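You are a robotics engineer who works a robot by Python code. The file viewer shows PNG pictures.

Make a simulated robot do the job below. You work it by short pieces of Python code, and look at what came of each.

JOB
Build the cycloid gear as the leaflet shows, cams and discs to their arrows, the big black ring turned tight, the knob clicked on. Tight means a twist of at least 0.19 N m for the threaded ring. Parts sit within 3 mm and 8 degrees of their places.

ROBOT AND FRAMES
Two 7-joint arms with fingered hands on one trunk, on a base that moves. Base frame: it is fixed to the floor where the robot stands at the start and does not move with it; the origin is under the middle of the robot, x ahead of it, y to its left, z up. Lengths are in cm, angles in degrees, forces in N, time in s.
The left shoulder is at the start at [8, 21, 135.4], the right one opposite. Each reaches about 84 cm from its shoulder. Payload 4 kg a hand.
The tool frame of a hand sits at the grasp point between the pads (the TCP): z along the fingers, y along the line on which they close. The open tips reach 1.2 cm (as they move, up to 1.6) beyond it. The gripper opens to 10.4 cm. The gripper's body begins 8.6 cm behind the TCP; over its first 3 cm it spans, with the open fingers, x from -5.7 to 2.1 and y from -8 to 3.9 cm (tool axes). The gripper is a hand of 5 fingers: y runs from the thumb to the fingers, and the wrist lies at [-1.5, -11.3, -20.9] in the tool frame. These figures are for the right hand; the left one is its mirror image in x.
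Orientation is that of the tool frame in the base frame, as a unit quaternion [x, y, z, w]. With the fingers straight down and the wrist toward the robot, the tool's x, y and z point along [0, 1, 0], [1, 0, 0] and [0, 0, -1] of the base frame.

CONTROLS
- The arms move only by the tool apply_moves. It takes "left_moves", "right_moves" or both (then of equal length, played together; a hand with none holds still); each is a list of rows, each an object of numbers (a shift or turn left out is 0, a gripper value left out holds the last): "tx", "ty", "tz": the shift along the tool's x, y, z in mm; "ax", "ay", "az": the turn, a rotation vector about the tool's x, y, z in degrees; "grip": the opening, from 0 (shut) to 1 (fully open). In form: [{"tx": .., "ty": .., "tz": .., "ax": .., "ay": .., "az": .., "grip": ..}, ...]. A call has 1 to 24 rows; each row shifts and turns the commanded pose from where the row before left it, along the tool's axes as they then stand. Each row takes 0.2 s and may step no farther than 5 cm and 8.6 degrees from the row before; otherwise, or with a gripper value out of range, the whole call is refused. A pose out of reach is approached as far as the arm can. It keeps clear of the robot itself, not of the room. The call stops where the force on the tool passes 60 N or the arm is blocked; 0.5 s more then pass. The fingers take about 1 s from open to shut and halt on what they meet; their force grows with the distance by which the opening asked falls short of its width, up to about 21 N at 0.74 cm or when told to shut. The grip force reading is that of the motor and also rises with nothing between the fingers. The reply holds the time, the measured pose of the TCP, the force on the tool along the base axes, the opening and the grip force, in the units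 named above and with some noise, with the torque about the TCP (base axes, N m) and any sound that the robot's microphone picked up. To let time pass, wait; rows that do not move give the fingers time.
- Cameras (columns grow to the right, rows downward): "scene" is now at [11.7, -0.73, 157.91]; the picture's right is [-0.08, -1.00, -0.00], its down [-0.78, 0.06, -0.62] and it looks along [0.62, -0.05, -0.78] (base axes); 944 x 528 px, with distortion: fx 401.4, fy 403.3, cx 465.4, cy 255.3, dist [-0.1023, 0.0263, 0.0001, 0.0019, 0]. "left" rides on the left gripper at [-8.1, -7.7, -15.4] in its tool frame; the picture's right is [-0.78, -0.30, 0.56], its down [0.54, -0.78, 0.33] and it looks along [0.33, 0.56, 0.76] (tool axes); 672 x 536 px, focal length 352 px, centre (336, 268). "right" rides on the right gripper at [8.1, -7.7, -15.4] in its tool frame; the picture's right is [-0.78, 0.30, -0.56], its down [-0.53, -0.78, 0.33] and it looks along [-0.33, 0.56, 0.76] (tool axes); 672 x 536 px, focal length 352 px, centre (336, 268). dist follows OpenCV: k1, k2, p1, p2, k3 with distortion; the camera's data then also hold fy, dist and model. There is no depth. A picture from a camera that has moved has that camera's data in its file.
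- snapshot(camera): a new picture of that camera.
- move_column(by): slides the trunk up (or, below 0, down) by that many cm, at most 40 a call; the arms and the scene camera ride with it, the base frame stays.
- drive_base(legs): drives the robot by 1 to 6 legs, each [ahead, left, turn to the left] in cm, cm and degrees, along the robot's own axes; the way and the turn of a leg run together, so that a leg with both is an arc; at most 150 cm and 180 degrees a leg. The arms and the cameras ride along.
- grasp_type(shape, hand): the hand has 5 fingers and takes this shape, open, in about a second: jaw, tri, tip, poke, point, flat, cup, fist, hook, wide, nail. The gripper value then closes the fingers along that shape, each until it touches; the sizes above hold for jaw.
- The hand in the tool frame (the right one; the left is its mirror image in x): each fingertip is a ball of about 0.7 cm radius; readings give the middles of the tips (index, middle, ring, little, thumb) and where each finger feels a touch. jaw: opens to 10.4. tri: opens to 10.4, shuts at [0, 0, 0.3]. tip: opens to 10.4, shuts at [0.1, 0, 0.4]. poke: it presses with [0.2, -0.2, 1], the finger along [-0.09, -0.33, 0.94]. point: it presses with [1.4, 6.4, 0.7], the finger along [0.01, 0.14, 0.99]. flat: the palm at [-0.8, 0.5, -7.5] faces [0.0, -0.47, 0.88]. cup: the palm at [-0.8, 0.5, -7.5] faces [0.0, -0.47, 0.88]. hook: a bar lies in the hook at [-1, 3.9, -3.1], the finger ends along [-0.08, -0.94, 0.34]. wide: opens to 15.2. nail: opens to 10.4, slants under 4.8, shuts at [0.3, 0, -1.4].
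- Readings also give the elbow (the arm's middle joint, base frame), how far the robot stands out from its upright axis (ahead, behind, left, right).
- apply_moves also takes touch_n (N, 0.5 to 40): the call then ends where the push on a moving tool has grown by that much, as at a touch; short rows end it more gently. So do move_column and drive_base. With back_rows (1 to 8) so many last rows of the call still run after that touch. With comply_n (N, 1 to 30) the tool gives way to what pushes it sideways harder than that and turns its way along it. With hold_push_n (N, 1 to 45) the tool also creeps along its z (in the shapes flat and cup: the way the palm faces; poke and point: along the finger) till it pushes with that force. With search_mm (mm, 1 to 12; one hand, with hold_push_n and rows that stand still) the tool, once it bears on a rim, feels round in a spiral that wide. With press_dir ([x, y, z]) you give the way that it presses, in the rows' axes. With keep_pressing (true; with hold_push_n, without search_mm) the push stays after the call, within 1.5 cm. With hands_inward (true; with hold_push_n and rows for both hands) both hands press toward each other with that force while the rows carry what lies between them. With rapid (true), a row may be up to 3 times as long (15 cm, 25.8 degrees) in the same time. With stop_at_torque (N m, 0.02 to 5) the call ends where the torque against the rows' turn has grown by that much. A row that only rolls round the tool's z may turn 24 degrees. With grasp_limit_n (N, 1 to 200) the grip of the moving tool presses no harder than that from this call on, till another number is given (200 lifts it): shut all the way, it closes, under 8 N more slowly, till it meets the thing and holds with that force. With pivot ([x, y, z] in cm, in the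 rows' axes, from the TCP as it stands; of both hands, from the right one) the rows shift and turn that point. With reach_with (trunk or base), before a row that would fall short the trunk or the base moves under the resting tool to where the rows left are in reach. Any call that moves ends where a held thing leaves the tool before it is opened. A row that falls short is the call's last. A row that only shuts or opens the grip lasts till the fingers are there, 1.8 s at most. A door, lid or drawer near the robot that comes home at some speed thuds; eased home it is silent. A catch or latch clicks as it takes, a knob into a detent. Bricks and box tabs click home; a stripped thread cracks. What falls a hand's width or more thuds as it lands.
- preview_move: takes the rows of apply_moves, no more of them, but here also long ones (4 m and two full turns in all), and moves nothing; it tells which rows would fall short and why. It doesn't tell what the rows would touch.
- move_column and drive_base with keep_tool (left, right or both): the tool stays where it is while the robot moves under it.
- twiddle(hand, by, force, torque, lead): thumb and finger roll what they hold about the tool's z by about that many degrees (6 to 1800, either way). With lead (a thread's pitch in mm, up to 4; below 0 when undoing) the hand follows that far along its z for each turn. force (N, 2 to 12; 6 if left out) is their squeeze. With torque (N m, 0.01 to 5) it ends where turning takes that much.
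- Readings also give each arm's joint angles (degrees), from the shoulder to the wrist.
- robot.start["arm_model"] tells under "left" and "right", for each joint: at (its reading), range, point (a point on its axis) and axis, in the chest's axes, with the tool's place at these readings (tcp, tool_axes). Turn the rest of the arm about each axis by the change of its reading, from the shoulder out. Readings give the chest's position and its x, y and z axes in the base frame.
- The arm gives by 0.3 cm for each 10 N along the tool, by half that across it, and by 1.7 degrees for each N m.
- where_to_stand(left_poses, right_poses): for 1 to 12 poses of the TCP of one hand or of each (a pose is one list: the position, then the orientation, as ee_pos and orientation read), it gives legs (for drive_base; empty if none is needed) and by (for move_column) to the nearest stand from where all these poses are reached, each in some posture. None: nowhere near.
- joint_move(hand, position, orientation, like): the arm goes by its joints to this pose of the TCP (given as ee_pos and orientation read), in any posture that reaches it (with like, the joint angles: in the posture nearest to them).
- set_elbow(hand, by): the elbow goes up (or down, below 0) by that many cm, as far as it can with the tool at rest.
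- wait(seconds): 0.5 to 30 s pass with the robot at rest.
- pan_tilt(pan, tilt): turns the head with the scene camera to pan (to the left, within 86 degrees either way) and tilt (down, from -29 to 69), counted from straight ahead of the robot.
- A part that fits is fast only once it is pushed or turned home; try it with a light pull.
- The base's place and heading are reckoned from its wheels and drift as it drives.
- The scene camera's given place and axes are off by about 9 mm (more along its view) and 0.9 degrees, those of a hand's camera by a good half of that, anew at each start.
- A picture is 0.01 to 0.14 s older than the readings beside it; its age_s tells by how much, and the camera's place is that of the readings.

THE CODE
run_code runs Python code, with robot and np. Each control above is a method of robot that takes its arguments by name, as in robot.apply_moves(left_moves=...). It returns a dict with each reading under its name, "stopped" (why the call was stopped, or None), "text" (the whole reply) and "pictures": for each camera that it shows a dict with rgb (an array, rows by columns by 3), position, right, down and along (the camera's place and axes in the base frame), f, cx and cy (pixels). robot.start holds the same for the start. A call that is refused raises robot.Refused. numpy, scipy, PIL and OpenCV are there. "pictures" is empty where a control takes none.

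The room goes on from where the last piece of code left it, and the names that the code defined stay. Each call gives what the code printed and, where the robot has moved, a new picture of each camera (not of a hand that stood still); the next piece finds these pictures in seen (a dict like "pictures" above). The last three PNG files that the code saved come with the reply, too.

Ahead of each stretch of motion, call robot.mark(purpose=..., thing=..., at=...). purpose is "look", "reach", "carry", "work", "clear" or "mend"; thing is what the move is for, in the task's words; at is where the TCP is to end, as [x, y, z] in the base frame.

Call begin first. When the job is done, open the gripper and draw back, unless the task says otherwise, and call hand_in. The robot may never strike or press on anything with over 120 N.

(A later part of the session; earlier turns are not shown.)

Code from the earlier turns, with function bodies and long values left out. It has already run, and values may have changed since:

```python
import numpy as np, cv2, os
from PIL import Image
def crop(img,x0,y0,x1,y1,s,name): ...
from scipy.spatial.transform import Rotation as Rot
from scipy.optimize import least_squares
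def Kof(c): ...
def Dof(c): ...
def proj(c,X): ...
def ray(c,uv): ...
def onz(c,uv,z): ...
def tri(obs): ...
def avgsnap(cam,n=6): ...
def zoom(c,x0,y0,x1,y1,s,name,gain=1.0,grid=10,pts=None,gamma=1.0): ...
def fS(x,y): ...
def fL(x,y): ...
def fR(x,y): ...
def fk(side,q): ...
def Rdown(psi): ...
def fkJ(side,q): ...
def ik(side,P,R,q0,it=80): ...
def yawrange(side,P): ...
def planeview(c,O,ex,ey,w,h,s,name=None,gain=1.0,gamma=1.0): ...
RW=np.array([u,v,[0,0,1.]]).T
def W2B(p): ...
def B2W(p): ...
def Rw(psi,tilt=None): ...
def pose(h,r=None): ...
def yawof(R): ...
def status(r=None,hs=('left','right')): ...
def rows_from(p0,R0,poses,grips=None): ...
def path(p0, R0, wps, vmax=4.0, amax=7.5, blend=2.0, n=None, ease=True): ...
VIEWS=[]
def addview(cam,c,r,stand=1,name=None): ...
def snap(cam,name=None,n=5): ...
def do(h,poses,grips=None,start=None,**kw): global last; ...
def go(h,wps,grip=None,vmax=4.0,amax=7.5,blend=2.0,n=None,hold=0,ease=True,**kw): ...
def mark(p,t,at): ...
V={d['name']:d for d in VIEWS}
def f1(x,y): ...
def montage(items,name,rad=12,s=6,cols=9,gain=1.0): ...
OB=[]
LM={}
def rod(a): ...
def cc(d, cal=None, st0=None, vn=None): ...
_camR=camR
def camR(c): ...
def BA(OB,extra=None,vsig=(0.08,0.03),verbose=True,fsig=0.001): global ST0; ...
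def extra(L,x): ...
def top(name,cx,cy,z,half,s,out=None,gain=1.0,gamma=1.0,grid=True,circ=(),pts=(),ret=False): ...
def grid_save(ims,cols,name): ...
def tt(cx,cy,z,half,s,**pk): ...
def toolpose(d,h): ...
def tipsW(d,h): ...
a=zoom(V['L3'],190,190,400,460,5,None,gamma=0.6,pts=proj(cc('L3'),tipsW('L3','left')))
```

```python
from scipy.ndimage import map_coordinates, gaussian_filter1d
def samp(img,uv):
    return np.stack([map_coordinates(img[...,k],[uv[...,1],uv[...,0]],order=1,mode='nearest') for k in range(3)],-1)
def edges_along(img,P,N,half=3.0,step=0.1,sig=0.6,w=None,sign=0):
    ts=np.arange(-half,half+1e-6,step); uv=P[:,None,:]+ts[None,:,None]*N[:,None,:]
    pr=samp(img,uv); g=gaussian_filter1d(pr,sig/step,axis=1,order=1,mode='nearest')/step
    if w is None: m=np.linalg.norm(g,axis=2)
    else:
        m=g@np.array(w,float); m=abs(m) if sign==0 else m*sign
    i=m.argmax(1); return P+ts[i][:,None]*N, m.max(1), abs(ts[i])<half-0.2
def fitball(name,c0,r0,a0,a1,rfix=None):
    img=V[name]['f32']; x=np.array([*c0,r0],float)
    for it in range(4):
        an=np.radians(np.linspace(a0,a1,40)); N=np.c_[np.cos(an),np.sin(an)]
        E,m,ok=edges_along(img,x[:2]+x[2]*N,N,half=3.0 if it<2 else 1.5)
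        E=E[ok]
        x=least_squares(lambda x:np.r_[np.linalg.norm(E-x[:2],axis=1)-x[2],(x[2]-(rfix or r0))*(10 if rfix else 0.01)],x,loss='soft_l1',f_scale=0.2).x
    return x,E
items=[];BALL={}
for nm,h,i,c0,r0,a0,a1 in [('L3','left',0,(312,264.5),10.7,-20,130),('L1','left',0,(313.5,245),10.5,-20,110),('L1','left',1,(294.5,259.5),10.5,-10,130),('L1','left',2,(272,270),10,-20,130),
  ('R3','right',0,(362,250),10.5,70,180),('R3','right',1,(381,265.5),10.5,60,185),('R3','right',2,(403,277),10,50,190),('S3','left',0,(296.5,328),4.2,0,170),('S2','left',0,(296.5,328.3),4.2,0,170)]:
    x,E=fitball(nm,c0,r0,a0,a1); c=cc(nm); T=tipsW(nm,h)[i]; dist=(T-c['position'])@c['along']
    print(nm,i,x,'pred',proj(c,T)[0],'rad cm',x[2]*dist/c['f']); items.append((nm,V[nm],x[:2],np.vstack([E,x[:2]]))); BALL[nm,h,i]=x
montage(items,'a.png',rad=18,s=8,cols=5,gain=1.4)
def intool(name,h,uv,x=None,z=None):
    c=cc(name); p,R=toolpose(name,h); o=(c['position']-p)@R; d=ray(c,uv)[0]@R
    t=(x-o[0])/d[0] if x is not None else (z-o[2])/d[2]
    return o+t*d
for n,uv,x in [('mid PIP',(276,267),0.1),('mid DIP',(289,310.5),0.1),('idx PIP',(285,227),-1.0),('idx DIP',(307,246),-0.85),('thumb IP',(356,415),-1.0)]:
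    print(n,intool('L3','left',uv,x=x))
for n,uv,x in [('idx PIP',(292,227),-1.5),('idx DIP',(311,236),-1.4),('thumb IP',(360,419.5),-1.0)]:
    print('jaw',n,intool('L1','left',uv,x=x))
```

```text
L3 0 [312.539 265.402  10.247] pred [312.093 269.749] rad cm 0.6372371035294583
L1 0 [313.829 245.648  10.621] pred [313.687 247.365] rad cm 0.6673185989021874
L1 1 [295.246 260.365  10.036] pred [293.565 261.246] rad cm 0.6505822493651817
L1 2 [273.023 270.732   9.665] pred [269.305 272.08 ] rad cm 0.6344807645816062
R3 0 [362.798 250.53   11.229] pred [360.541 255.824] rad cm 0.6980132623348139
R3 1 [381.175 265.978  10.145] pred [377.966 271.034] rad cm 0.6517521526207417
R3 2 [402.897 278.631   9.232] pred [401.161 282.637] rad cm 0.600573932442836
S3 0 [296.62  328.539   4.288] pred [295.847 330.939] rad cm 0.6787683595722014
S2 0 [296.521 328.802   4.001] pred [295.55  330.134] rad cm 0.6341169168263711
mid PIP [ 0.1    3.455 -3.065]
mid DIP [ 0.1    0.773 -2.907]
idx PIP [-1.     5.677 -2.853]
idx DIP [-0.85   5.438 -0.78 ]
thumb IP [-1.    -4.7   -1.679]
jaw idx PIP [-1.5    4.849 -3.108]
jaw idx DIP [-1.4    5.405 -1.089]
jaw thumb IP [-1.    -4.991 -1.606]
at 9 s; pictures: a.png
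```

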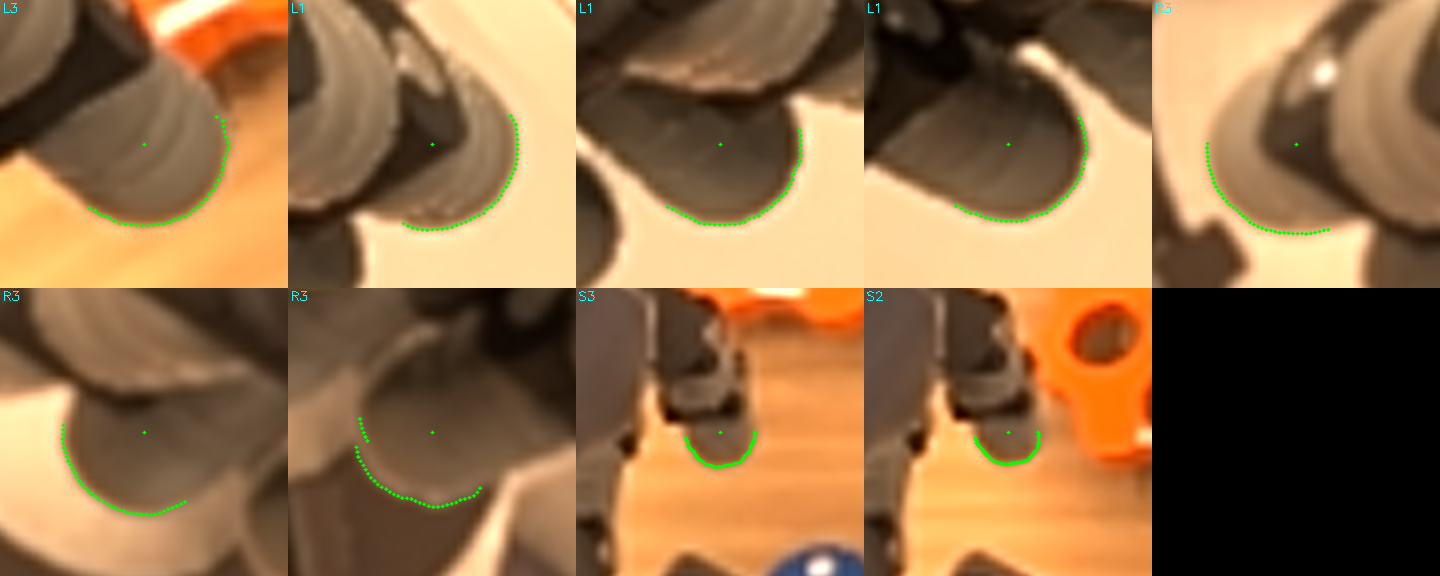

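```python
def extra(L,x):
    hz=np.array([L[k][2] for k in L if k.startswith('h_')]); bz=np.array([L[k][2] for k in L if k[:3] in('rb_','lb_')])
    out=[(hz-hz.mean())/0.01,(bz-bz.mean())/0.01]
    for (nm,h,i),b in BALL.items():
        ci=['scene','left','right'].index(V[nm]['cam'])
        c=cc(nm,x[9*ci:9*ci+9],x[27:30],np.zeros(6))
        out.append((proj(c,TIPW[nm,h,i])[0]-b[:2])/(2.0 if ci else 1.0))
    return np.concatenate(out)
del BALL['R3','right',2]
TIPW={k:tipsW(k[0],k[1])[k[2]] for k in BALL}
def pk(cx,cy,z,half,s,**p): return {k:proj(cc(k),[cx+half-q[1]/s,cy+half-q[0]/s,z])[0] for k,q in p.items()}
def addlm(n,d,sig=0.35):
    for k,uv in d.items(): OB.append((k,n,np.array(uv,float),sig))
a=(-5,23,81.0,6,50)
addlm('c_hole',pk(*a,L0=(317,342),L2=(313,370),L3=(306,368),S3=(304,357)))
addlm('c_A',pk(*a,L0=(117,247),L2=(85,343),S3=(77,301)))
addlm('c_B',pk(*a,L0=(379,106),L2=(353,201),L3=(333,184),S3=(327,162)))
addlm('c_C',pk(*a,L0=(367,403),L2=(341,505),L3=(322,502),S3=(315,450)))
a=(-1.92,1.42,81.2,10,35)
addlm('shaft',pk(*a,L0=(431,183),L2=(431,282),S1=(329,266),S3=(326,253)))
addlm('q180',pk(*a,L0=(170,268),L2=(166,319),S1=(127,311),S3=(124,302)))
addlm('q144',pk(*a,L0=(212,140),L2=(206,186),S1=(165,186),S3=(163,178)))
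addlm('q216',pk(*a,L0=(214,396),L2=(210,450),S1=(168,434),S3=(166,427)))
a=(0,-31,80.5,17,22)
addlm('roll2',pk(*a,R1=(220,396),R3=(219,394),S1=(242,381),S3=(243,378)))
addlm('roll4',pk(*a,R1=(481,393),R3=(484,390),S1=(495,378),S3=(499,375)))
addlm('roll8',pk(*a,R1=(352,550),R3=(353,550),S1=(370,529),S3=(374,526)))
addlm('bush1',pk(*a,R1=(539,217),R3=(541,214),S1=(549,210),S3=(550,207)),0.6)
addlm('bush2',pk(*a,R1=(552,304),R3=(555,302),S1=(561,295),S3=(564,293)),0.6)
addlm('bush3',pk(*a,R1=(534,468),R3=(536,467),S1=(543,457),S3=(545,455)),0.6)
BA(OB,extra)
for k,b in BALL.items(): print(k,(proj(cc(k[0]),TIPW[k])[0]-b[:2]).round(1))
print('ring PIP',intool('L3','left',(247,293.5),x=1.75),'mid',intool('L3','left',(276,267),x=0.1),intool('L3','left',(289,310.5),x=0.1))
```

```text
scene [-0.399 -0.219 -0.04   0.142  0.103 -0.398  0.    -0.036 -0.026] sd [0.14  0.151 0.109 0.197 0.175 0.161]
left [ 0.269  0.144 -0.213  0.273  0.199 -0.362  0.     0.061  0.096] sd [0.113 0.131 0.11  0.079 0.07  0.172]
right [ 0.119 -0.691 -0.261 -0.359 -0.071 -0.098  0.     0.005 -0.044] sd [0.152 0.15  0.116 0.102 0.098 0.17 ]
st0 [-0.316  0.79   0.782]
L0 17 med 0.07 rms 0.13 [ 0.003  0.033 -0.035  0.012  0.001  0.01 ]
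L1 3 med 0.21 rms 0.21 [-0.004  0.062 -0.037  0.017 -0.004 -0.006]
L2 12 med 0.07 rms 0.12 [-0.01  -0.02  -0.02  -0.002 -0.001 -0.01 ]
L3 7 med 0.04 rms 0.09 [ 0.005 -0.043  0.078 -0.017  0.012  0.005]
R0 6 med 0.13 rms 0.15 [-0.042 -0.021  0.004 -0.001  0.003 -0.001]
R1 10 med 0.06 rms 0.10 [-0.011 -0.035 -0.056 -0.007  0.005 -0.004]
R3 10 med 0.10 rms 0.13 [ 0.078  0.032  0.037  0.01  -0.016  0.004]
S0 10 med 0.24 rms 0.28 [ 0.016 -0.051 -0.022 -0.006 -0.002 -0.   ]
S1 18 med 0.10 rms 0.15 [ 0.013  0.017  0.009  0.003 -0.002  0.005]
S3 25 med 0.09 rms 0.14 [ 0.01   0.026  0.033  0.003 -0.001 -0.005]
h_fl [ 6.44 10.31 81.28] [0.13 0.08 0.18]
h_fr [ 6.63 -7.07 81.28] [0.14 0.08 0.18]
h_nr [-10.76  -7.28  81.28] [0.11 0.08 0.18]
h_nl [-10.94  10.13  81.28] [0.11 0.09 0.18]
rb_fl [  9.   -14.36  80.5 ] [0.15 0.08 0.18]
rb_nl [-11.99 -14.55  80.5 ] [0.12 0.09 0.18]
rb_nr [-11.65 -44.57  80.5 ] [0.16 0.14 0.18]
lb_nr [-12.31  17.42  80.5 ] [0.11 0.1  0.18]
lb_fl [23.29 50.67 80.5 ] [0.2  0.19 0.18]
lb_nl [-12.63  50.42  80.5 ] [0.15 0.16 0.18]
lb_fr [23.64 17.8  80.5 ] [0.17 0.1  0.18]
rb_fr [  9.27 -44.33  80.5 ] [0.18 0.15 0.18]
c_hole [-6.78 22.52 82.27] [0.12 0.11 0.22]
c_A [-6.68 25.67 85.18] [0.12 0.12 0.22]
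c_B [-4.18 20.91 85.28] [0.12 0.11 0.22]
c_C [-9.55 21.12 85.27] [0.11 0.11 0.2 ]
shaft [-2.18  1.56 87.47] [0.12 0.08 0.19]
q180 [-2.24  7.34 84.64] [0.13 0.08 0.21]
q144 [ 1.2   6.28 84.57] [0.14 0.08 0.21]
q216 [-5.63  6.2  84.66] [0.12 0.08 0.2 ]
roll2 [ -1.85 -24.02  83.8 ] [0.14 0.09 0.26]
roll4 [ -1.74 -35.02  83.86] [0.16 0.13 0.32]
roll8 [ -8.36 -29.55  84.05] [0.14 0.1  0.26]
bush1 [  5.96 -37.7   82.98] [0.28 0.23 0.58]
bush2 [  2.2  -38.26  83.  ] [0.23 0.21 0.53]
bush3 [ -4.79 -37.55  82.72] [0.16 0.17 0.41]
('L3', 'left', 0) [0.3 1.4]
('L1', 'left', 0) [ 0.2 -0.8]
('L1', 'left', 1) [-1.2 -1.6]
('L1', 'left', 2) [-3.1 -1.1]
('R3', 'right', 0) [-0.4  1.8]
('R3', 'right', 1) [-1.5  1.5]
('S3', 'left', 0) [0.1 1.2]
('S2', 'left', 0) [-0.1  0. ]
ring PIP [ 1.75   2.24  -3.926] mid [ 0.1    3.146 -3.241] [ 0.1    0.485 -3.092]
at 9 s; pictures: none, as the robot has not moved
```

```python
def dirv(a): return np.array([np.cos(np.radians(a)),np.sin(np.radians(a)),0])
def tcp_for(C,psi,ox,oy,z):
    # part centre sits at (ox,oy) in the (unleaned) tool frame
    p=np.array([C[0],C[1],0.])-oy*dirv(psi)-ox*dirv(psi+90); p[2]=z; return p
C=np.array([-6.80,22.55])
mark('reach','carrier with the three arms',tcp_for(C,27.8,0.27,0.79,82.4))
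last=robot.grasp_type(shape='tri',hand='left')
go('left',[(tcp_for(C,27.8,0.27,0.79,87.3),Rw(27.8,[0,5,0]))],grip=8.2)
status(hs=['left'])
L4=snap('left','L4');S4=snap('scene','S4'); V={d['name']:d for d in VIEWS}
zoom(V['L4'],220,200,480,480,4.5,'a.png',gamma=0.8,pts=proj(cc('L4'),np.vstack([tipsW('L4','left')]+[LM[k] for k in('c_hole','c_A','c_B','c_C')])))
```

```text
left W [-7.14 22.   87.27] yaw 27.5 z [-0.038  0.083 -0.996] F [ 0.3  0.3 -0.2] M [ 0.02 -0.03  0.01] w 8.06 gf 0.1 tri q [5.8, -21.8, -6.2, 123.1, -22.9, -69.5, 25.9]
   tips [[-0.87, 4.84, 0.39], [0.77, 4.74, 0.43], [2.47, -0.71, -5.5], [3.75, -0.73, -6.03], [0.06, -4.9, 0.26]] {"left joints allow a turn about the tool's z of": [100.0, -60.0]}
t 11.0 stopped None {}
at 11 s; pictures: scene, left, a.png
```

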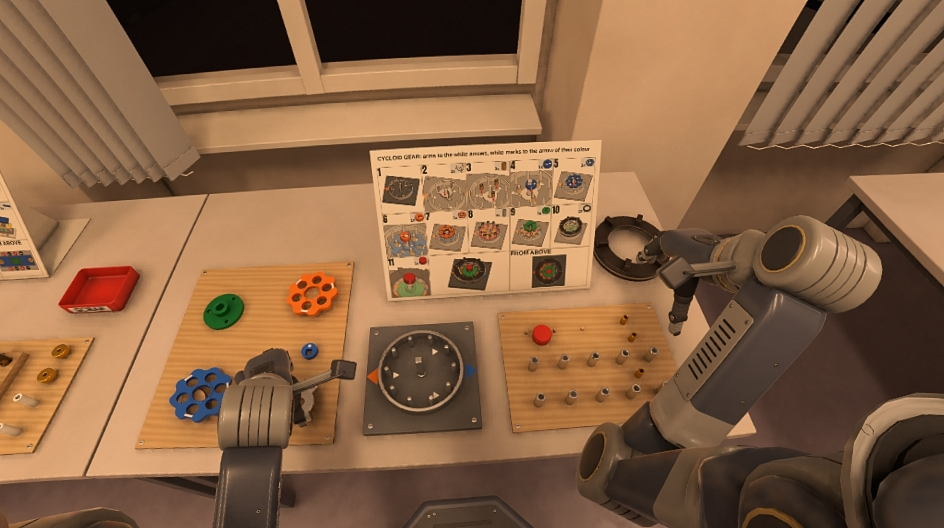

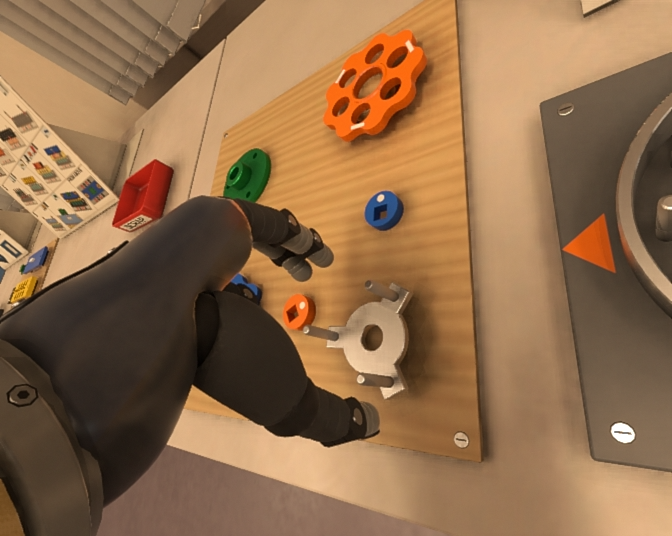

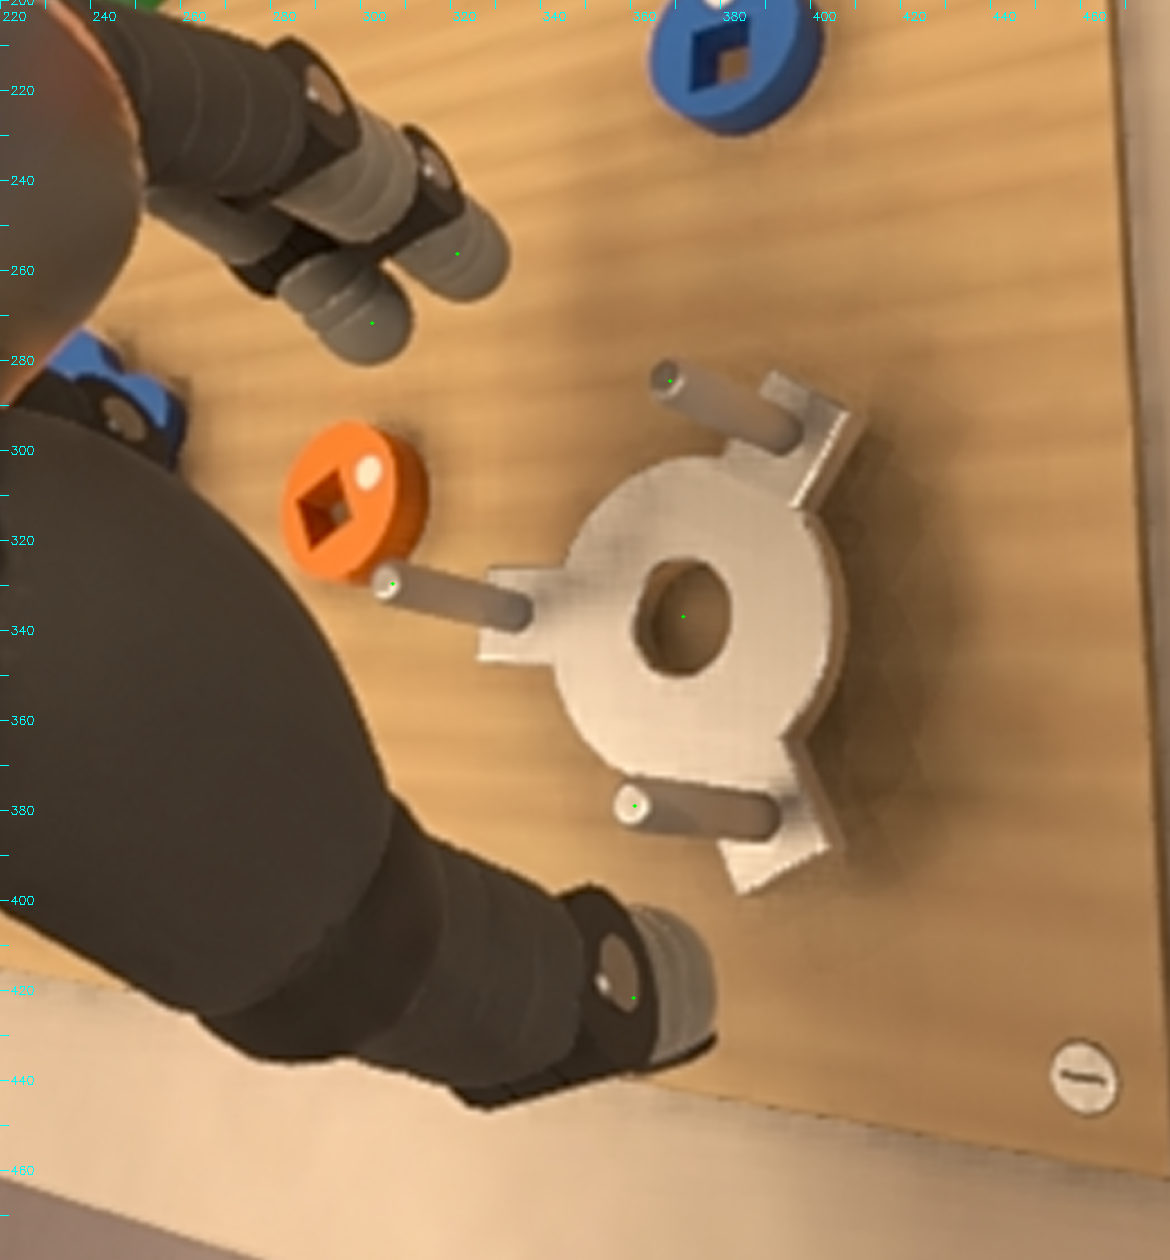

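```python
def show_lm(name,keys,out='a.png',rad=14,s=7,cols=6,gain=1.0):
    c=cc(name); it=[]
    for k in keys:
        p=proj(c,LM[k])[0]
        it.append((k,V[name],p))
    montage(it,out,rad=rad,s=s,cols=cols,gain=gain); return {k:i[2] for k,i in zip(keys,it)}
PR=show_lm('L4',['h_fl','h_nl','lb_nr','lb_fl','c_hole','c_A','c_B','c_C'],rad=16,s=10,cols=4)
```

```text
at 11 s; pictures: a.png
```

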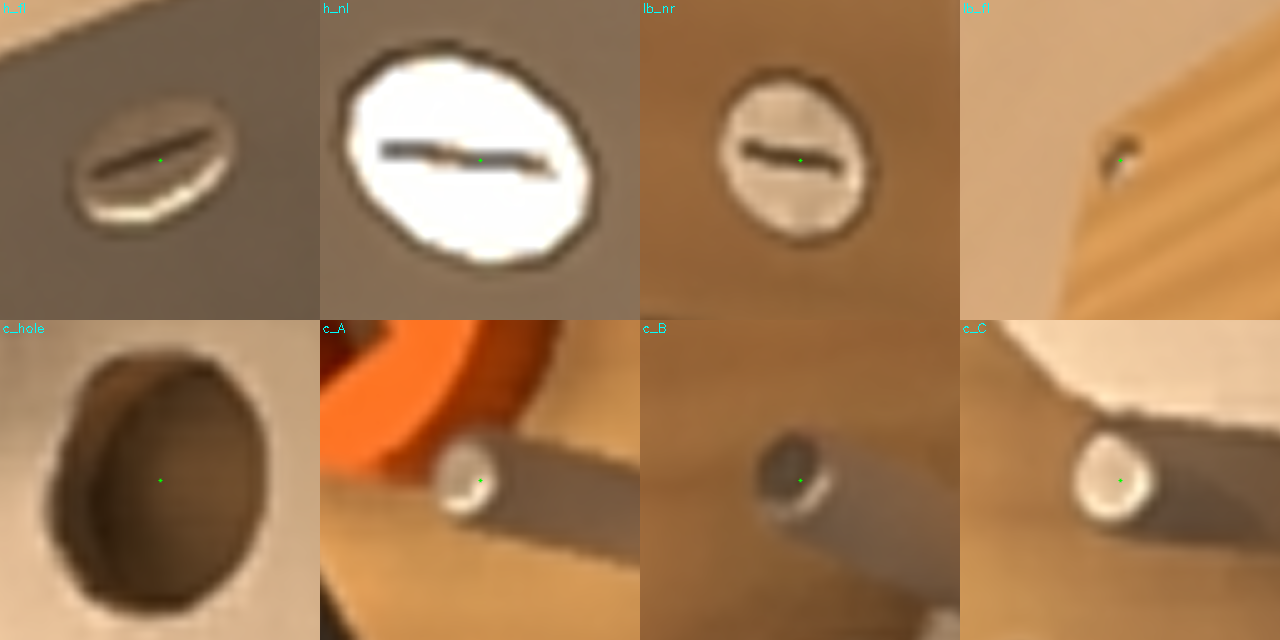

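```python
def addoff(name,PR,offs,s,sig=0.35):
    for k,o in offs.items(): OB.append((name,k,PR[k]+np.array(o)/s,sig))
addoff('L4',PR,dict(h_fl=(-7,-5),h_nl=(-12,-1),lb_nr=(-8,-2),lb_fl=(3,2),c_hole=(-2,0),c_A=(-17,-2),c_B=(-10,-6),c_C=(-8,-3)),10)
for nm,h,i,c0,r0,a0,a1 in [('L4','left',0,(322.5,256.5),10.5,-30,120),('L4','left',1,(301.5,271),10.2,-20,130)]:
    x,E=fitball(nm,c0,r0,a0,a1); BALL[nm,h,i]=x; TIPW[nm,h,i]=tipsW(nm,h)[i]
BA(OB,extra)
pins=np.array([LM[k] for k in('c_A','c_B','c_C')]); C=(pins.mean(0)+LM['c_hole'])[:2]/2
ang=np.degrees(np.arctan2(*(pins-pins.mean(0))[:,1::-1].T)); print(C,ang,np.linalg.norm((pins-pins.mean(0))[:,:2],axis=1))
```

```text
scene [-0.379 -0.211 -0.024  0.129  0.132 -0.418  0.    -0.031 -0.013] sd [0.135 0.144 0.102 0.18  0.166 0.141]
left [ 0.309  0.086 -0.21   0.303  0.225 -0.416  0.     0.135  0.111] sd [0.098 0.11  0.1   0.064 0.057 0.109]
right [ 0.117 -0.697 -0.244 -0.362 -0.074 -0.15   0.     0.007 -0.04 ] sd [0.15  0.149 0.11  0.1   0.096 0.136]
st0 [-0.285  0.774  0.777]
L0 17 med 0.08 rms 0.15 [-0.014  0.048 -0.024  0.014  0.002  0.012]
L1 3 med 0.11 rms 0.14 [-0.014  0.073 -0.039  0.017 -0.001 -0.006]
L2 12 med 0.08 rms 0.12 [-0.006 -0.023 -0.02  -0.006 -0.004 -0.015]
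L3 7 med 0.05 rms 0.10 [ 0.019 -0.053  0.085 -0.025  0.006  0.005]
L4 8 med 0.07 rms 0.11 [ 0.006 -0.017 -0.016  0.011  0.007  0.002]
R0 6 med 0.13 rms 0.15 [-0.042 -0.021  0.002 -0.002  0.003 -0.001]
R1 10 med 0.06 rms 0.10 [-0.012 -0.035 -0.056 -0.007  0.005 -0.003]
R3 10 med 0.10 rms 0.13 [ 0.08   0.031  0.039  0.01  -0.016  0.002]
S0 10 med 0.26 rms 0.28 [ 0.013 -0.054 -0.024 -0.006 -0.002  0.   ]
S1 18 med 0.09 rms 0.14 [ 0.013  0.015  0.012  0.002 -0.002  0.005]
S3 25 med 0.09 rms 0.14 [ 0.014  0.023  0.035  0.002 -0.002 -0.005]
h_fl [ 6.41 10.31 81.36] [0.08 0.06 0.12]
h_fr [ 6.59 -7.06 81.36] [0.1  0.07 0.12]
h_nr [-10.78  -7.26  81.36] [0.08 0.07 0.12]
h_nl [-10.96  10.13  81.36] [0.07 0.07 0.12]
rb_fl [  8.96 -14.34  80.57] [0.1  0.07 0.12]
rb_nl [-12.01 -14.52  80.57] [0.09 0.08 0.12]
rb_nr [-11.68 -44.52  80.57] [0.14 0.13 0.12]
lb_nr [-12.32  17.41  80.57] [0.07 0.07 0.12]
lb_fl [23.25 50.63 80.57] [0.14 0.17 0.12]
lb_nl [-12.62  50.39  80.57] [0.11 0.13 0.12]
lb_fr [23.62 17.79 80.57] [0.12 0.09 0.12]
rb_fr [  9.23 -44.28  80.57] [0.14 0.13 0.12]
c_hole [-6.79 22.52 82.3 ] [0.07 0.08 0.14]
c_A [-6.72 25.61 85.38] [0.07 0.09 0.13]
c_B [-4.21 20.88 85.4 ] [0.07 0.08 0.13]
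c_C [-9.57 21.1  85.34] [0.07 0.08 0.12]
shaft [-2.21  1.56 87.55] [0.08 0.07 0.14]
q180 [-2.28  7.34 84.73] [0.08 0.06 0.16]
q144 [ 1.16  6.28 84.66] [0.09 0.06 0.17]
q216 [-5.66  6.21 84.74] [0.08 0.06 0.15]
roll2 [ -1.88 -23.99  83.86] [0.11 0.08 0.22]
roll4 [ -1.77 -34.99  83.91] [0.13 0.12 0.29]
roll8 [ -8.38 -29.52  84.1 ] [0.11 0.09 0.22]
bush1 [  5.92 -37.67  83.03] [0.26 0.22 0.57]
bush2 [  2.17 -38.23  83.06] [0.21 0.21 0.52]
bush3 [ -4.82 -37.52  82.77] [0.14 0.16 0.39]
[-6.814 22.526] [  87.929  -32.201 -152.425] [3.083 3.101 3.086]
at 11 s; pictures: none, as the robot has not moved
```

```python
def reg():
    global V
    V={d['name']:d for d in VIEWS}
_snap=snap
def snap(cam,name,n=5):
    d=_snap(cam,name,n); reg(); return d
def grip(h,w,n=1,**kw):
    global last
    last=robot.apply_moves(**{h+'_moves':[dict(grip=float(np.clip(w/10.4,0,1)))]*n},**kw); return last
go('left',[(tcp_for(C,27.8,0.05,0.79,82.48),Rw(27.8,[0,5,0]))],vmax=1.8)
status(hs=['left'])
grip('left',0,grasp_limit_n=14)
status(hs=['left'])
snap('left','L5')
zoom(V['L5'],220,200,480,480,4.5,'a.png',gamma=0.8,pts=proj(cc('L5'),np.vstack([tipsW('L5','left')]+[LM[k] for k in('c_hole','c_A','c_B','c_C')])))
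print(last['text'])
```

```text
left W [-7.69 22.08 82.5 ] yaw 27.9 z [-0.044  0.075 -0.996] F [-0.5  0.3  0.8] M [ 0.04 -0.01  0.  ] w 8.06 gf 0.0 tri q [6.3, -24.5, -5.4, 115.5, -23.8, -60.1, 29.4]
   tips [[-0.87, 4.84, 0.39], [0.77, 4.74, 0.43], [2.47, -0.71, -5.5], [3.75, -0.73, -6.03], [0.06, -4.9, 0.26]] {'left_touch': [None, None, [2.93, 2.44, -2.66], None, None], "left joints allow a turn about the tool's z of": [110.0, -70.0]}
t 12.1 stopped None {}
left W [-7.64 22.08 82.5 ] yaw 27.9 z [-0.043  0.077 -0.996] F [2.6 1.2 1.2] M [ 0.04 -0.08 -0.02] w 5.67 gf 14.4 tri q [6.3, -24.6, -5.4, 115.5, -23.8, -60.0, 29.3]
   tips [[-0.9, 3.71, 0.47], [0.9, 3.8, 0.33], [2.52, -0.74, -6.01], [3.57, -0.75, -6.59], [0.03, -3.45, 0.25]] {'left_mean force': [0.16, 0.6, 0.96], 'left_touch': [[-0.79, 3.24, 0.39], [0.63, 3.4, 0.5], None, None, [0.06, -2.85, 0.25]], "left joints allow a turn about the tool's z of": [110.0, -70.0]}
t 13.8 stopped None {}
clock: 13.8
left_ee_pos: [67.67, 15.88, 82.5]
left_orientation: [0.386, 0.921, 0.016, -0.041]
left_contact_force: [2.1, 1.9, 1.2]
left_mean force: [0.16, 0.6, 0.96]
left_moment: [0.06, -0.07, -0.02]
left_gripper_width: 5.67
left_finger_force: 14.4
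left_shape: tri
left_fingertips: [[-0.9, 3.71, 0.47], [0.9, 3.8, 0.33], [2.52, -0.74, -6.01], [3.57, -0.75, -6.59], [0.03, -3.45, 0.25]]
left_touch: [[-0.79, 3.24, 0.39], [0.63, 3.4, 0.5], -, -, [0.06, -2.85, 0.25]]
left_joint angles: [6.3, -24.6, -5.4, 115.5, -23.8, -60.0, 29.3]
left_elbow: [31.36, -2.14, 101.15]
right_ee_pos: [89.77, -35.95, 103.64]
right_orientation: [0.59, 0.807, 0.0, -0.001]
right_contact_force: [-0.1, -0.5, -0.6]
right_mean force: [0.02, -0.33, 0.33]
right_moment: [-0.06, -0.02, 0.02]
right_gripper_width: 10.39
right_finger_force: 0.0
right_shape: jaw
right_fingertips: [[0.57, 5.83, 0.22], [-1.09, 5.86, 0.45], [-2.79, 5.91, 0.07], [-4.29, 5.75, -1.91], [-0.09, -5.87, 0.22]]
right_joint angles: [0.0, 21.2, 32.0, 128.4, 9.2, -114.7, -27.1]
right_elbow: [65.7, -32.95, 99.06]
left joints allow a turn about the tool's z of: [110.0, -70.0]
trunk travel left (down, up): [-64.9, 19.1]
robot x, y, heading: [43.31, -19.1, 17.9]
stands out: [46.7, 27.0, 31.7, 36.5]
chest position: [43.46, -18.87, 127.45]
chest axes: [[0.9524, 0.3049, -0.0014], [-0.3049, 0.9524, 0.0001], [0.0014, 0.0003, 1.0]]
head pan, tilt: [-4.6, 51.5]
at 14 s; pictures: scene, left, a.png
```

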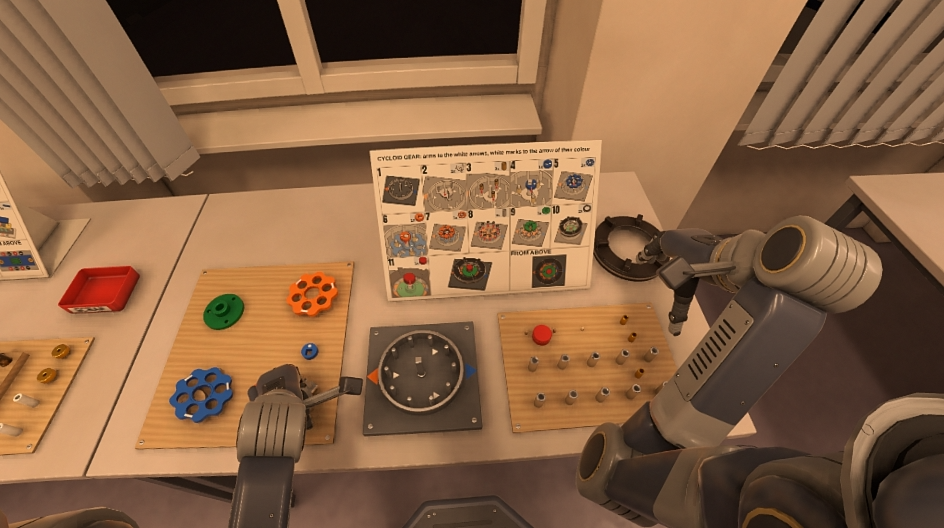

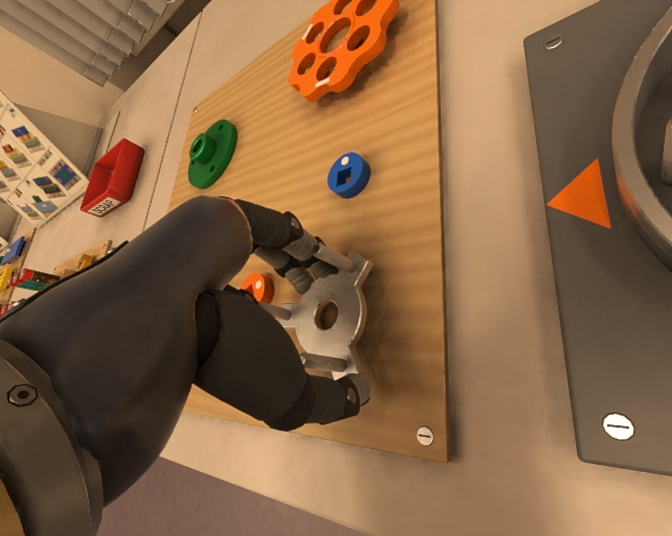

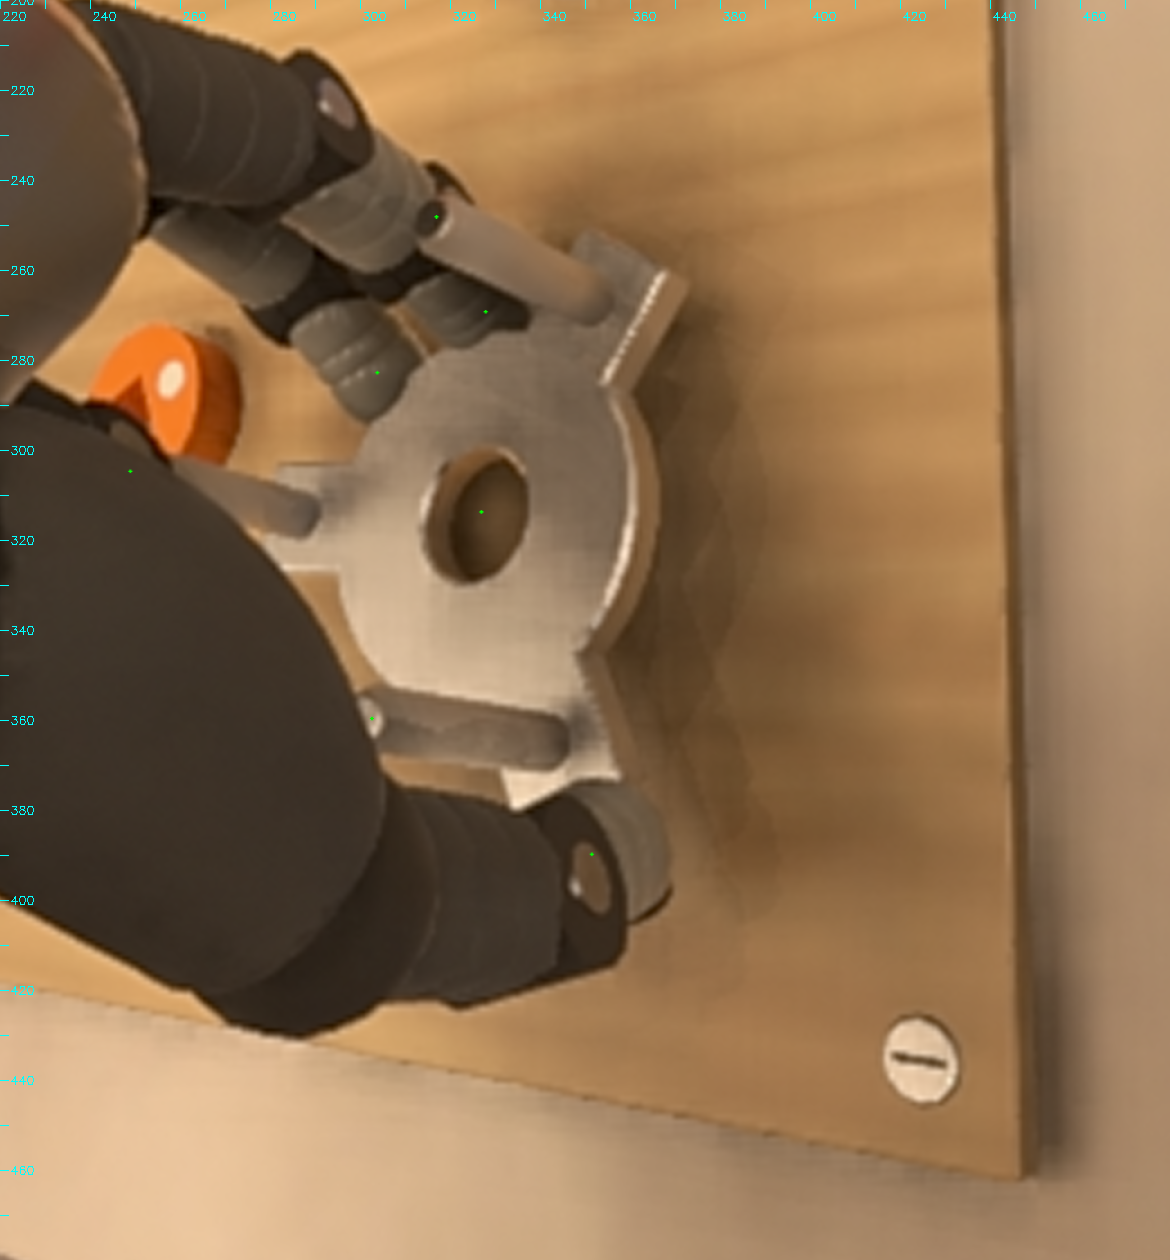

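```python
HC=np.array([-2.20,1.545]); HA=0.6
def Rz(a): return rod([0,0,a])
def poseW(h,r=None):
    p,R=pose(h,r); return B2W(p),RW.T@R
def inhand(h,P,Rp,r=None):
    p,R=poseW(h,r); return R.T@(np.array(P)-p),R.T@Rp
def tool_for(ih,P,Rp):
    R=Rp@ih[1].T; return np.array(P)-R@ih[0],RW@R
IH=inhand('left',[-6.83,22.53,82.3],Rz(87.8))
p0,R0_=poseW('left')
pt,Rt=tool_for(IH,[*HC,88.8],Rz(90+HA))
mark('carry','carrier onto the shaft',pt-[0,0,6])
go('left',[(p0+[0,0,8.0],RW@R0_),(pt+[0,0,1.5],Rt),(pt,Rt)],vmax=3.5,blend=2.0)
status(hs=['left'])
snap('left','L6');snap('scene','S6')
def ring3(C,r,z,a0=0,a1=360,n=36):
    a=np.radians(np.linspace(a0,a1,n,endpoint=(a1-a0<360))); return np.c_[C[0]+r*np.cos(a),C[1]+r*np.sin(a),np.full(n,z)]
def carrier_pts():
    P=[ring3((0,0),0.85,0,n=18),ring3((0,0),2.42,0,n=36)]
    for k in range(3):
        Q=Rz(120*k); P.append(np.array([[3.09,0,3.07],[3.85,0.7,0],[3.85,-0.7,0]])@Q.T)
    return np.vstack(P)
def housing_pts():
    P=[np.array([[*HC,0]])+np.array([[sx*.55,sy*.55,87.55] for sx in(-1,1) for sy in(-1,1)])@Rz(HA).T]
    P.append(ring3(HC,5.8,84.72,90+HA,450+HA,10)); P.append(np.array([LM[k] for k in('h_fl','h_fr','h_nl','h_nr')]))
    return np.vstack(P)
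def held(h,ih,name,pts):
    p,R=toolpose(name,h); return p+(ih[0]+pts@ih[1].T)@R.T
zoom(V['L6'],260,200,520,440,5,'a.png',gamma=0.8,pts=proj(cc('L6'),np.vstack([held('left',IH,'L6',carrier_pts()),housing_pts()])))
```

```text
left W [-3.2   0.92 89.18] yaw 30.9 z [-0.054  0.07  -0.996] F [-0.2 -0.1 -0.8] M [-0.02 -0.02 -0.01] w 5.6 gf 14.4 tri q [-14.9, 11.0, -37.2, 102.1, -31.7, -106.7, 69.2]
   tips [[-0.92, 3.57, 0.4], [0.93, 3.68, 0.4], [2.48, -0.5, -6.44], [3.73, -0.56, -7.01], [-0.1, -3.47, 0.32]] {'left_touch': [[-0.83, 3.22, 0.32], [0.74, 3.25, 0.32], None, None, [-0.16, -2.95, 0.27]], "left joints allow a turn about the tool's z of": [270.0, -10.0]}
t 16.7 stopped None {}
at 17 s; pictures: scene, left, a.png
```

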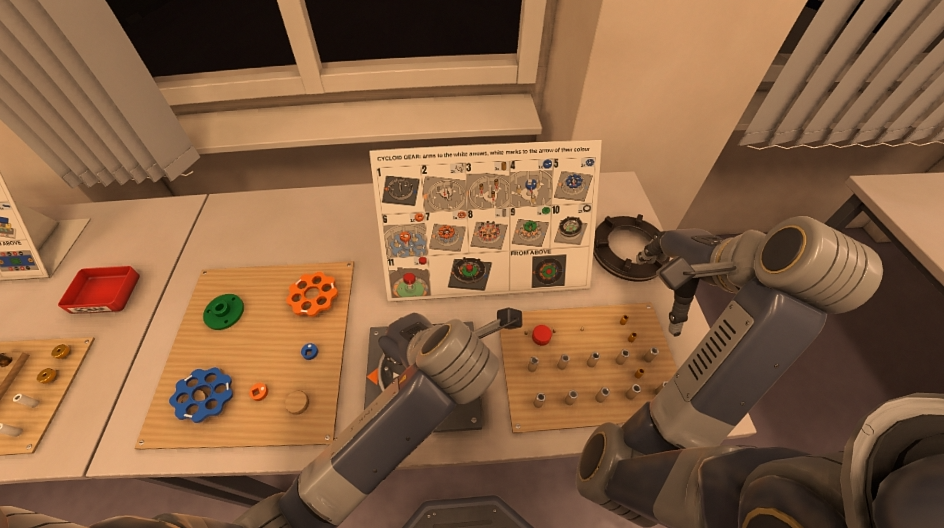

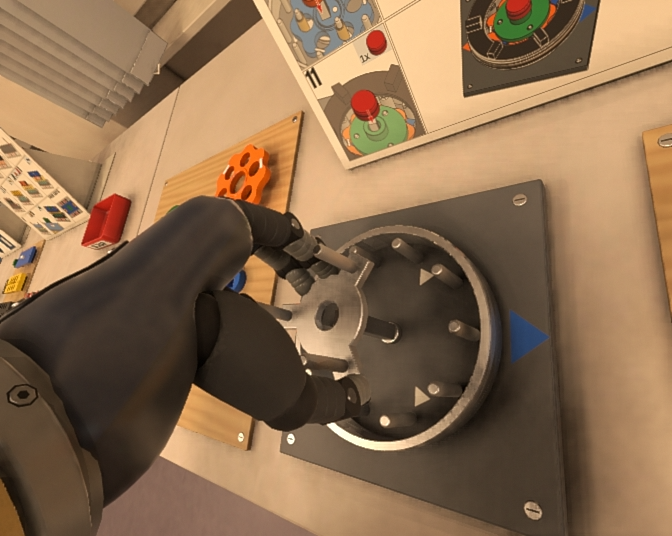

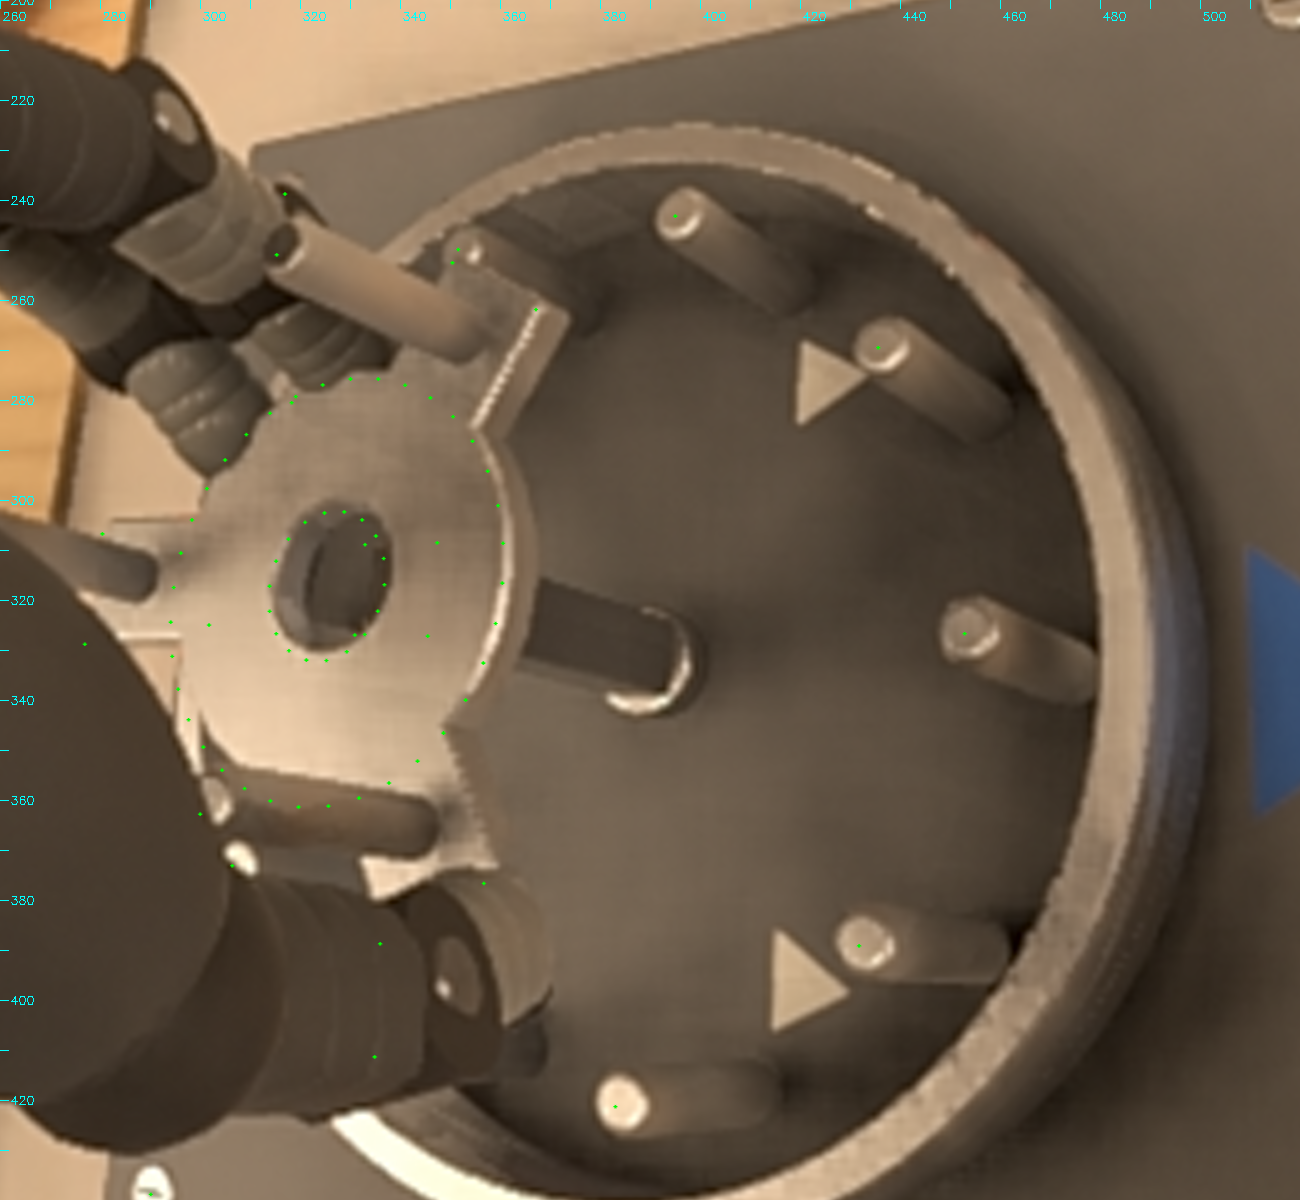

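```python
for i in range(3):
    c=robot.snapshot(camera='left')['pictures']['left']; print(c['position'],c['along'],c['age_s'])
print(seen['left']['position'],seen['left']['along'],V['L6']['position'],V['L6']['along'], last['pictures']['left']['position'])
for d in VIEWS:
    if d['cam']!='scene':
        p,R=pose(d['cam'],d['read']); Rc=_camR(d); print(d['name'],R.T@(d['position']-p),np.degrees(Rot.from_matrix(R.T@Rc).as_rotvec()))
print('target',pt,yawof(Rt),(RW.T@Rt)[:,2])
```

```text
[ 79.86 -15.12 103.79] [ 0.078  0.674 -0.734] 0.026
[ 79.86 -15.12 103.79] [ 0.078  0.674 -0.734] 0.026
[ 79.86 -15.12 103.79] [ 0.078  0.674 -0.734] 0.026
Traceback (most recent call last):
  File "code21", line 4, in <module>
    print(seen['left']['position'],seen['left']['along'],V['L6']['position'],V['L6']['along'], last['pictures']['left']['position'])
                                                                                               ~~~~~~~~~~~~~~~~^^^^^^^^
KeyError: 'left'
at 17 s; pictures: none, as the robot has not moved
```

```python
print(seen['left']['position'],seen['left']['along'],V['L6']['position'],V['L6']['along'])
for d in VIEWS:
    if d['cam']!='scene':
        p,R=pose(d['cam'],d['read']); Rc=_camR(d); print(d['name'],R.T@(d['position']-p),np.degrees(Rot.from_matrix(R.T@Rc).as_rotvec()))
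print('target',pt,yawof(Rt),(RW.T@Rt)[:,2])
```

```text
[ 79.86 -15.12 103.79] [ 0.078  0.674 -0.734] [ 79.86 -15.12 103.79] [ 0.078  0.674 -0.734]
L0 [ -8.022  -7.712 -15.478] [ -38.825  -38.483 -143.547]
R0 [  8.082  -7.616 -15.456] [-38.592  38.764 143.686]
L1 [ -7.995  -7.692 -15.294] [ -38.594  -38.45  -143.644]
R1 [  7.985  -7.601 -15.419] [-38.698  38.457 143.585]
L2 [ -8.248  -7.85  -15.366] [ -38.658  -38.592 -143.519]
L3 [ -8.225  -7.686 -15.396] [ -38.79   -38.515 -143.6  ]
R3 [  8.076  -7.541 -15.548] [-38.518  38.336 143.557]
L4 [ -8.122  -7.806 -15.452] [ -38.456  -38.65  -143.649]
L5 [ -8.06   -7.818 -15.412] [ -38.428  -38.546 -143.66 ]
L6 [ -8.173  -7.724 -15.308] [ -38.494  -38.751 -143.652]
target [-2.987  1.059 89.   ] 30.72745031162953 [-0.047  0.074 -0.996]
at 17 s; pictures: none, as the robot has not moved
```

```python
c=robot.snapshot(camera='right')['pictures']['right']; print(c['position'],c['along'],c['right'],V['R3']['position'],V['R3']['along'],V['R3']['right'])
for k in('S3','S4','S6'): print(V[k]['position'],V[k]['along'],V[k]['right'])
PR=show_lm('L6',['h_fr','h_nr','h_nl','lb_nr','lb_fr','rb_fl'],rad=16,s=10,cols=3)
print(PR)
PR5=show_lm('L5',['h_fl','h_nl','lb_nr','lb_fl'],out='b.png',rad=16,s=10,cols=4)
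```

```text
[ 80.01 -30.6  118.94] [ 0.628 -0.148 -0.764] [ 0.521 -0.649  0.555] [ 80.05 -30.5  119.09] [ 0.628 -0.148 -0.764] [ 0.521 -0.649  0.555]
[ 54.5  -16.13 149.97] [ 0.605  0.142 -0.784] [ 0.228 -0.974  0.   ]
[ 54.46 -16.16 149.97] [ 0.605  0.142 -0.784] [ 0.228 -0.974 -0.   ]
[ 54.55 -16.18 149.97] [ 0.604  0.142 -0.784] [ 0.228 -0.974 -0.   ]
{'h_fr': array([519.27 , 199.706]), 'h_nr': array([532.247, 511.179]), 'h_nl': array([290.05, 438.77]), 'lb_nr': array([239.974, 436.875]), 'lb_fr': array([294.37 , 118.534]), 'rb_fl': array([668.611, 139.659])}
at 17 s; pictures: a.png, b.png
```

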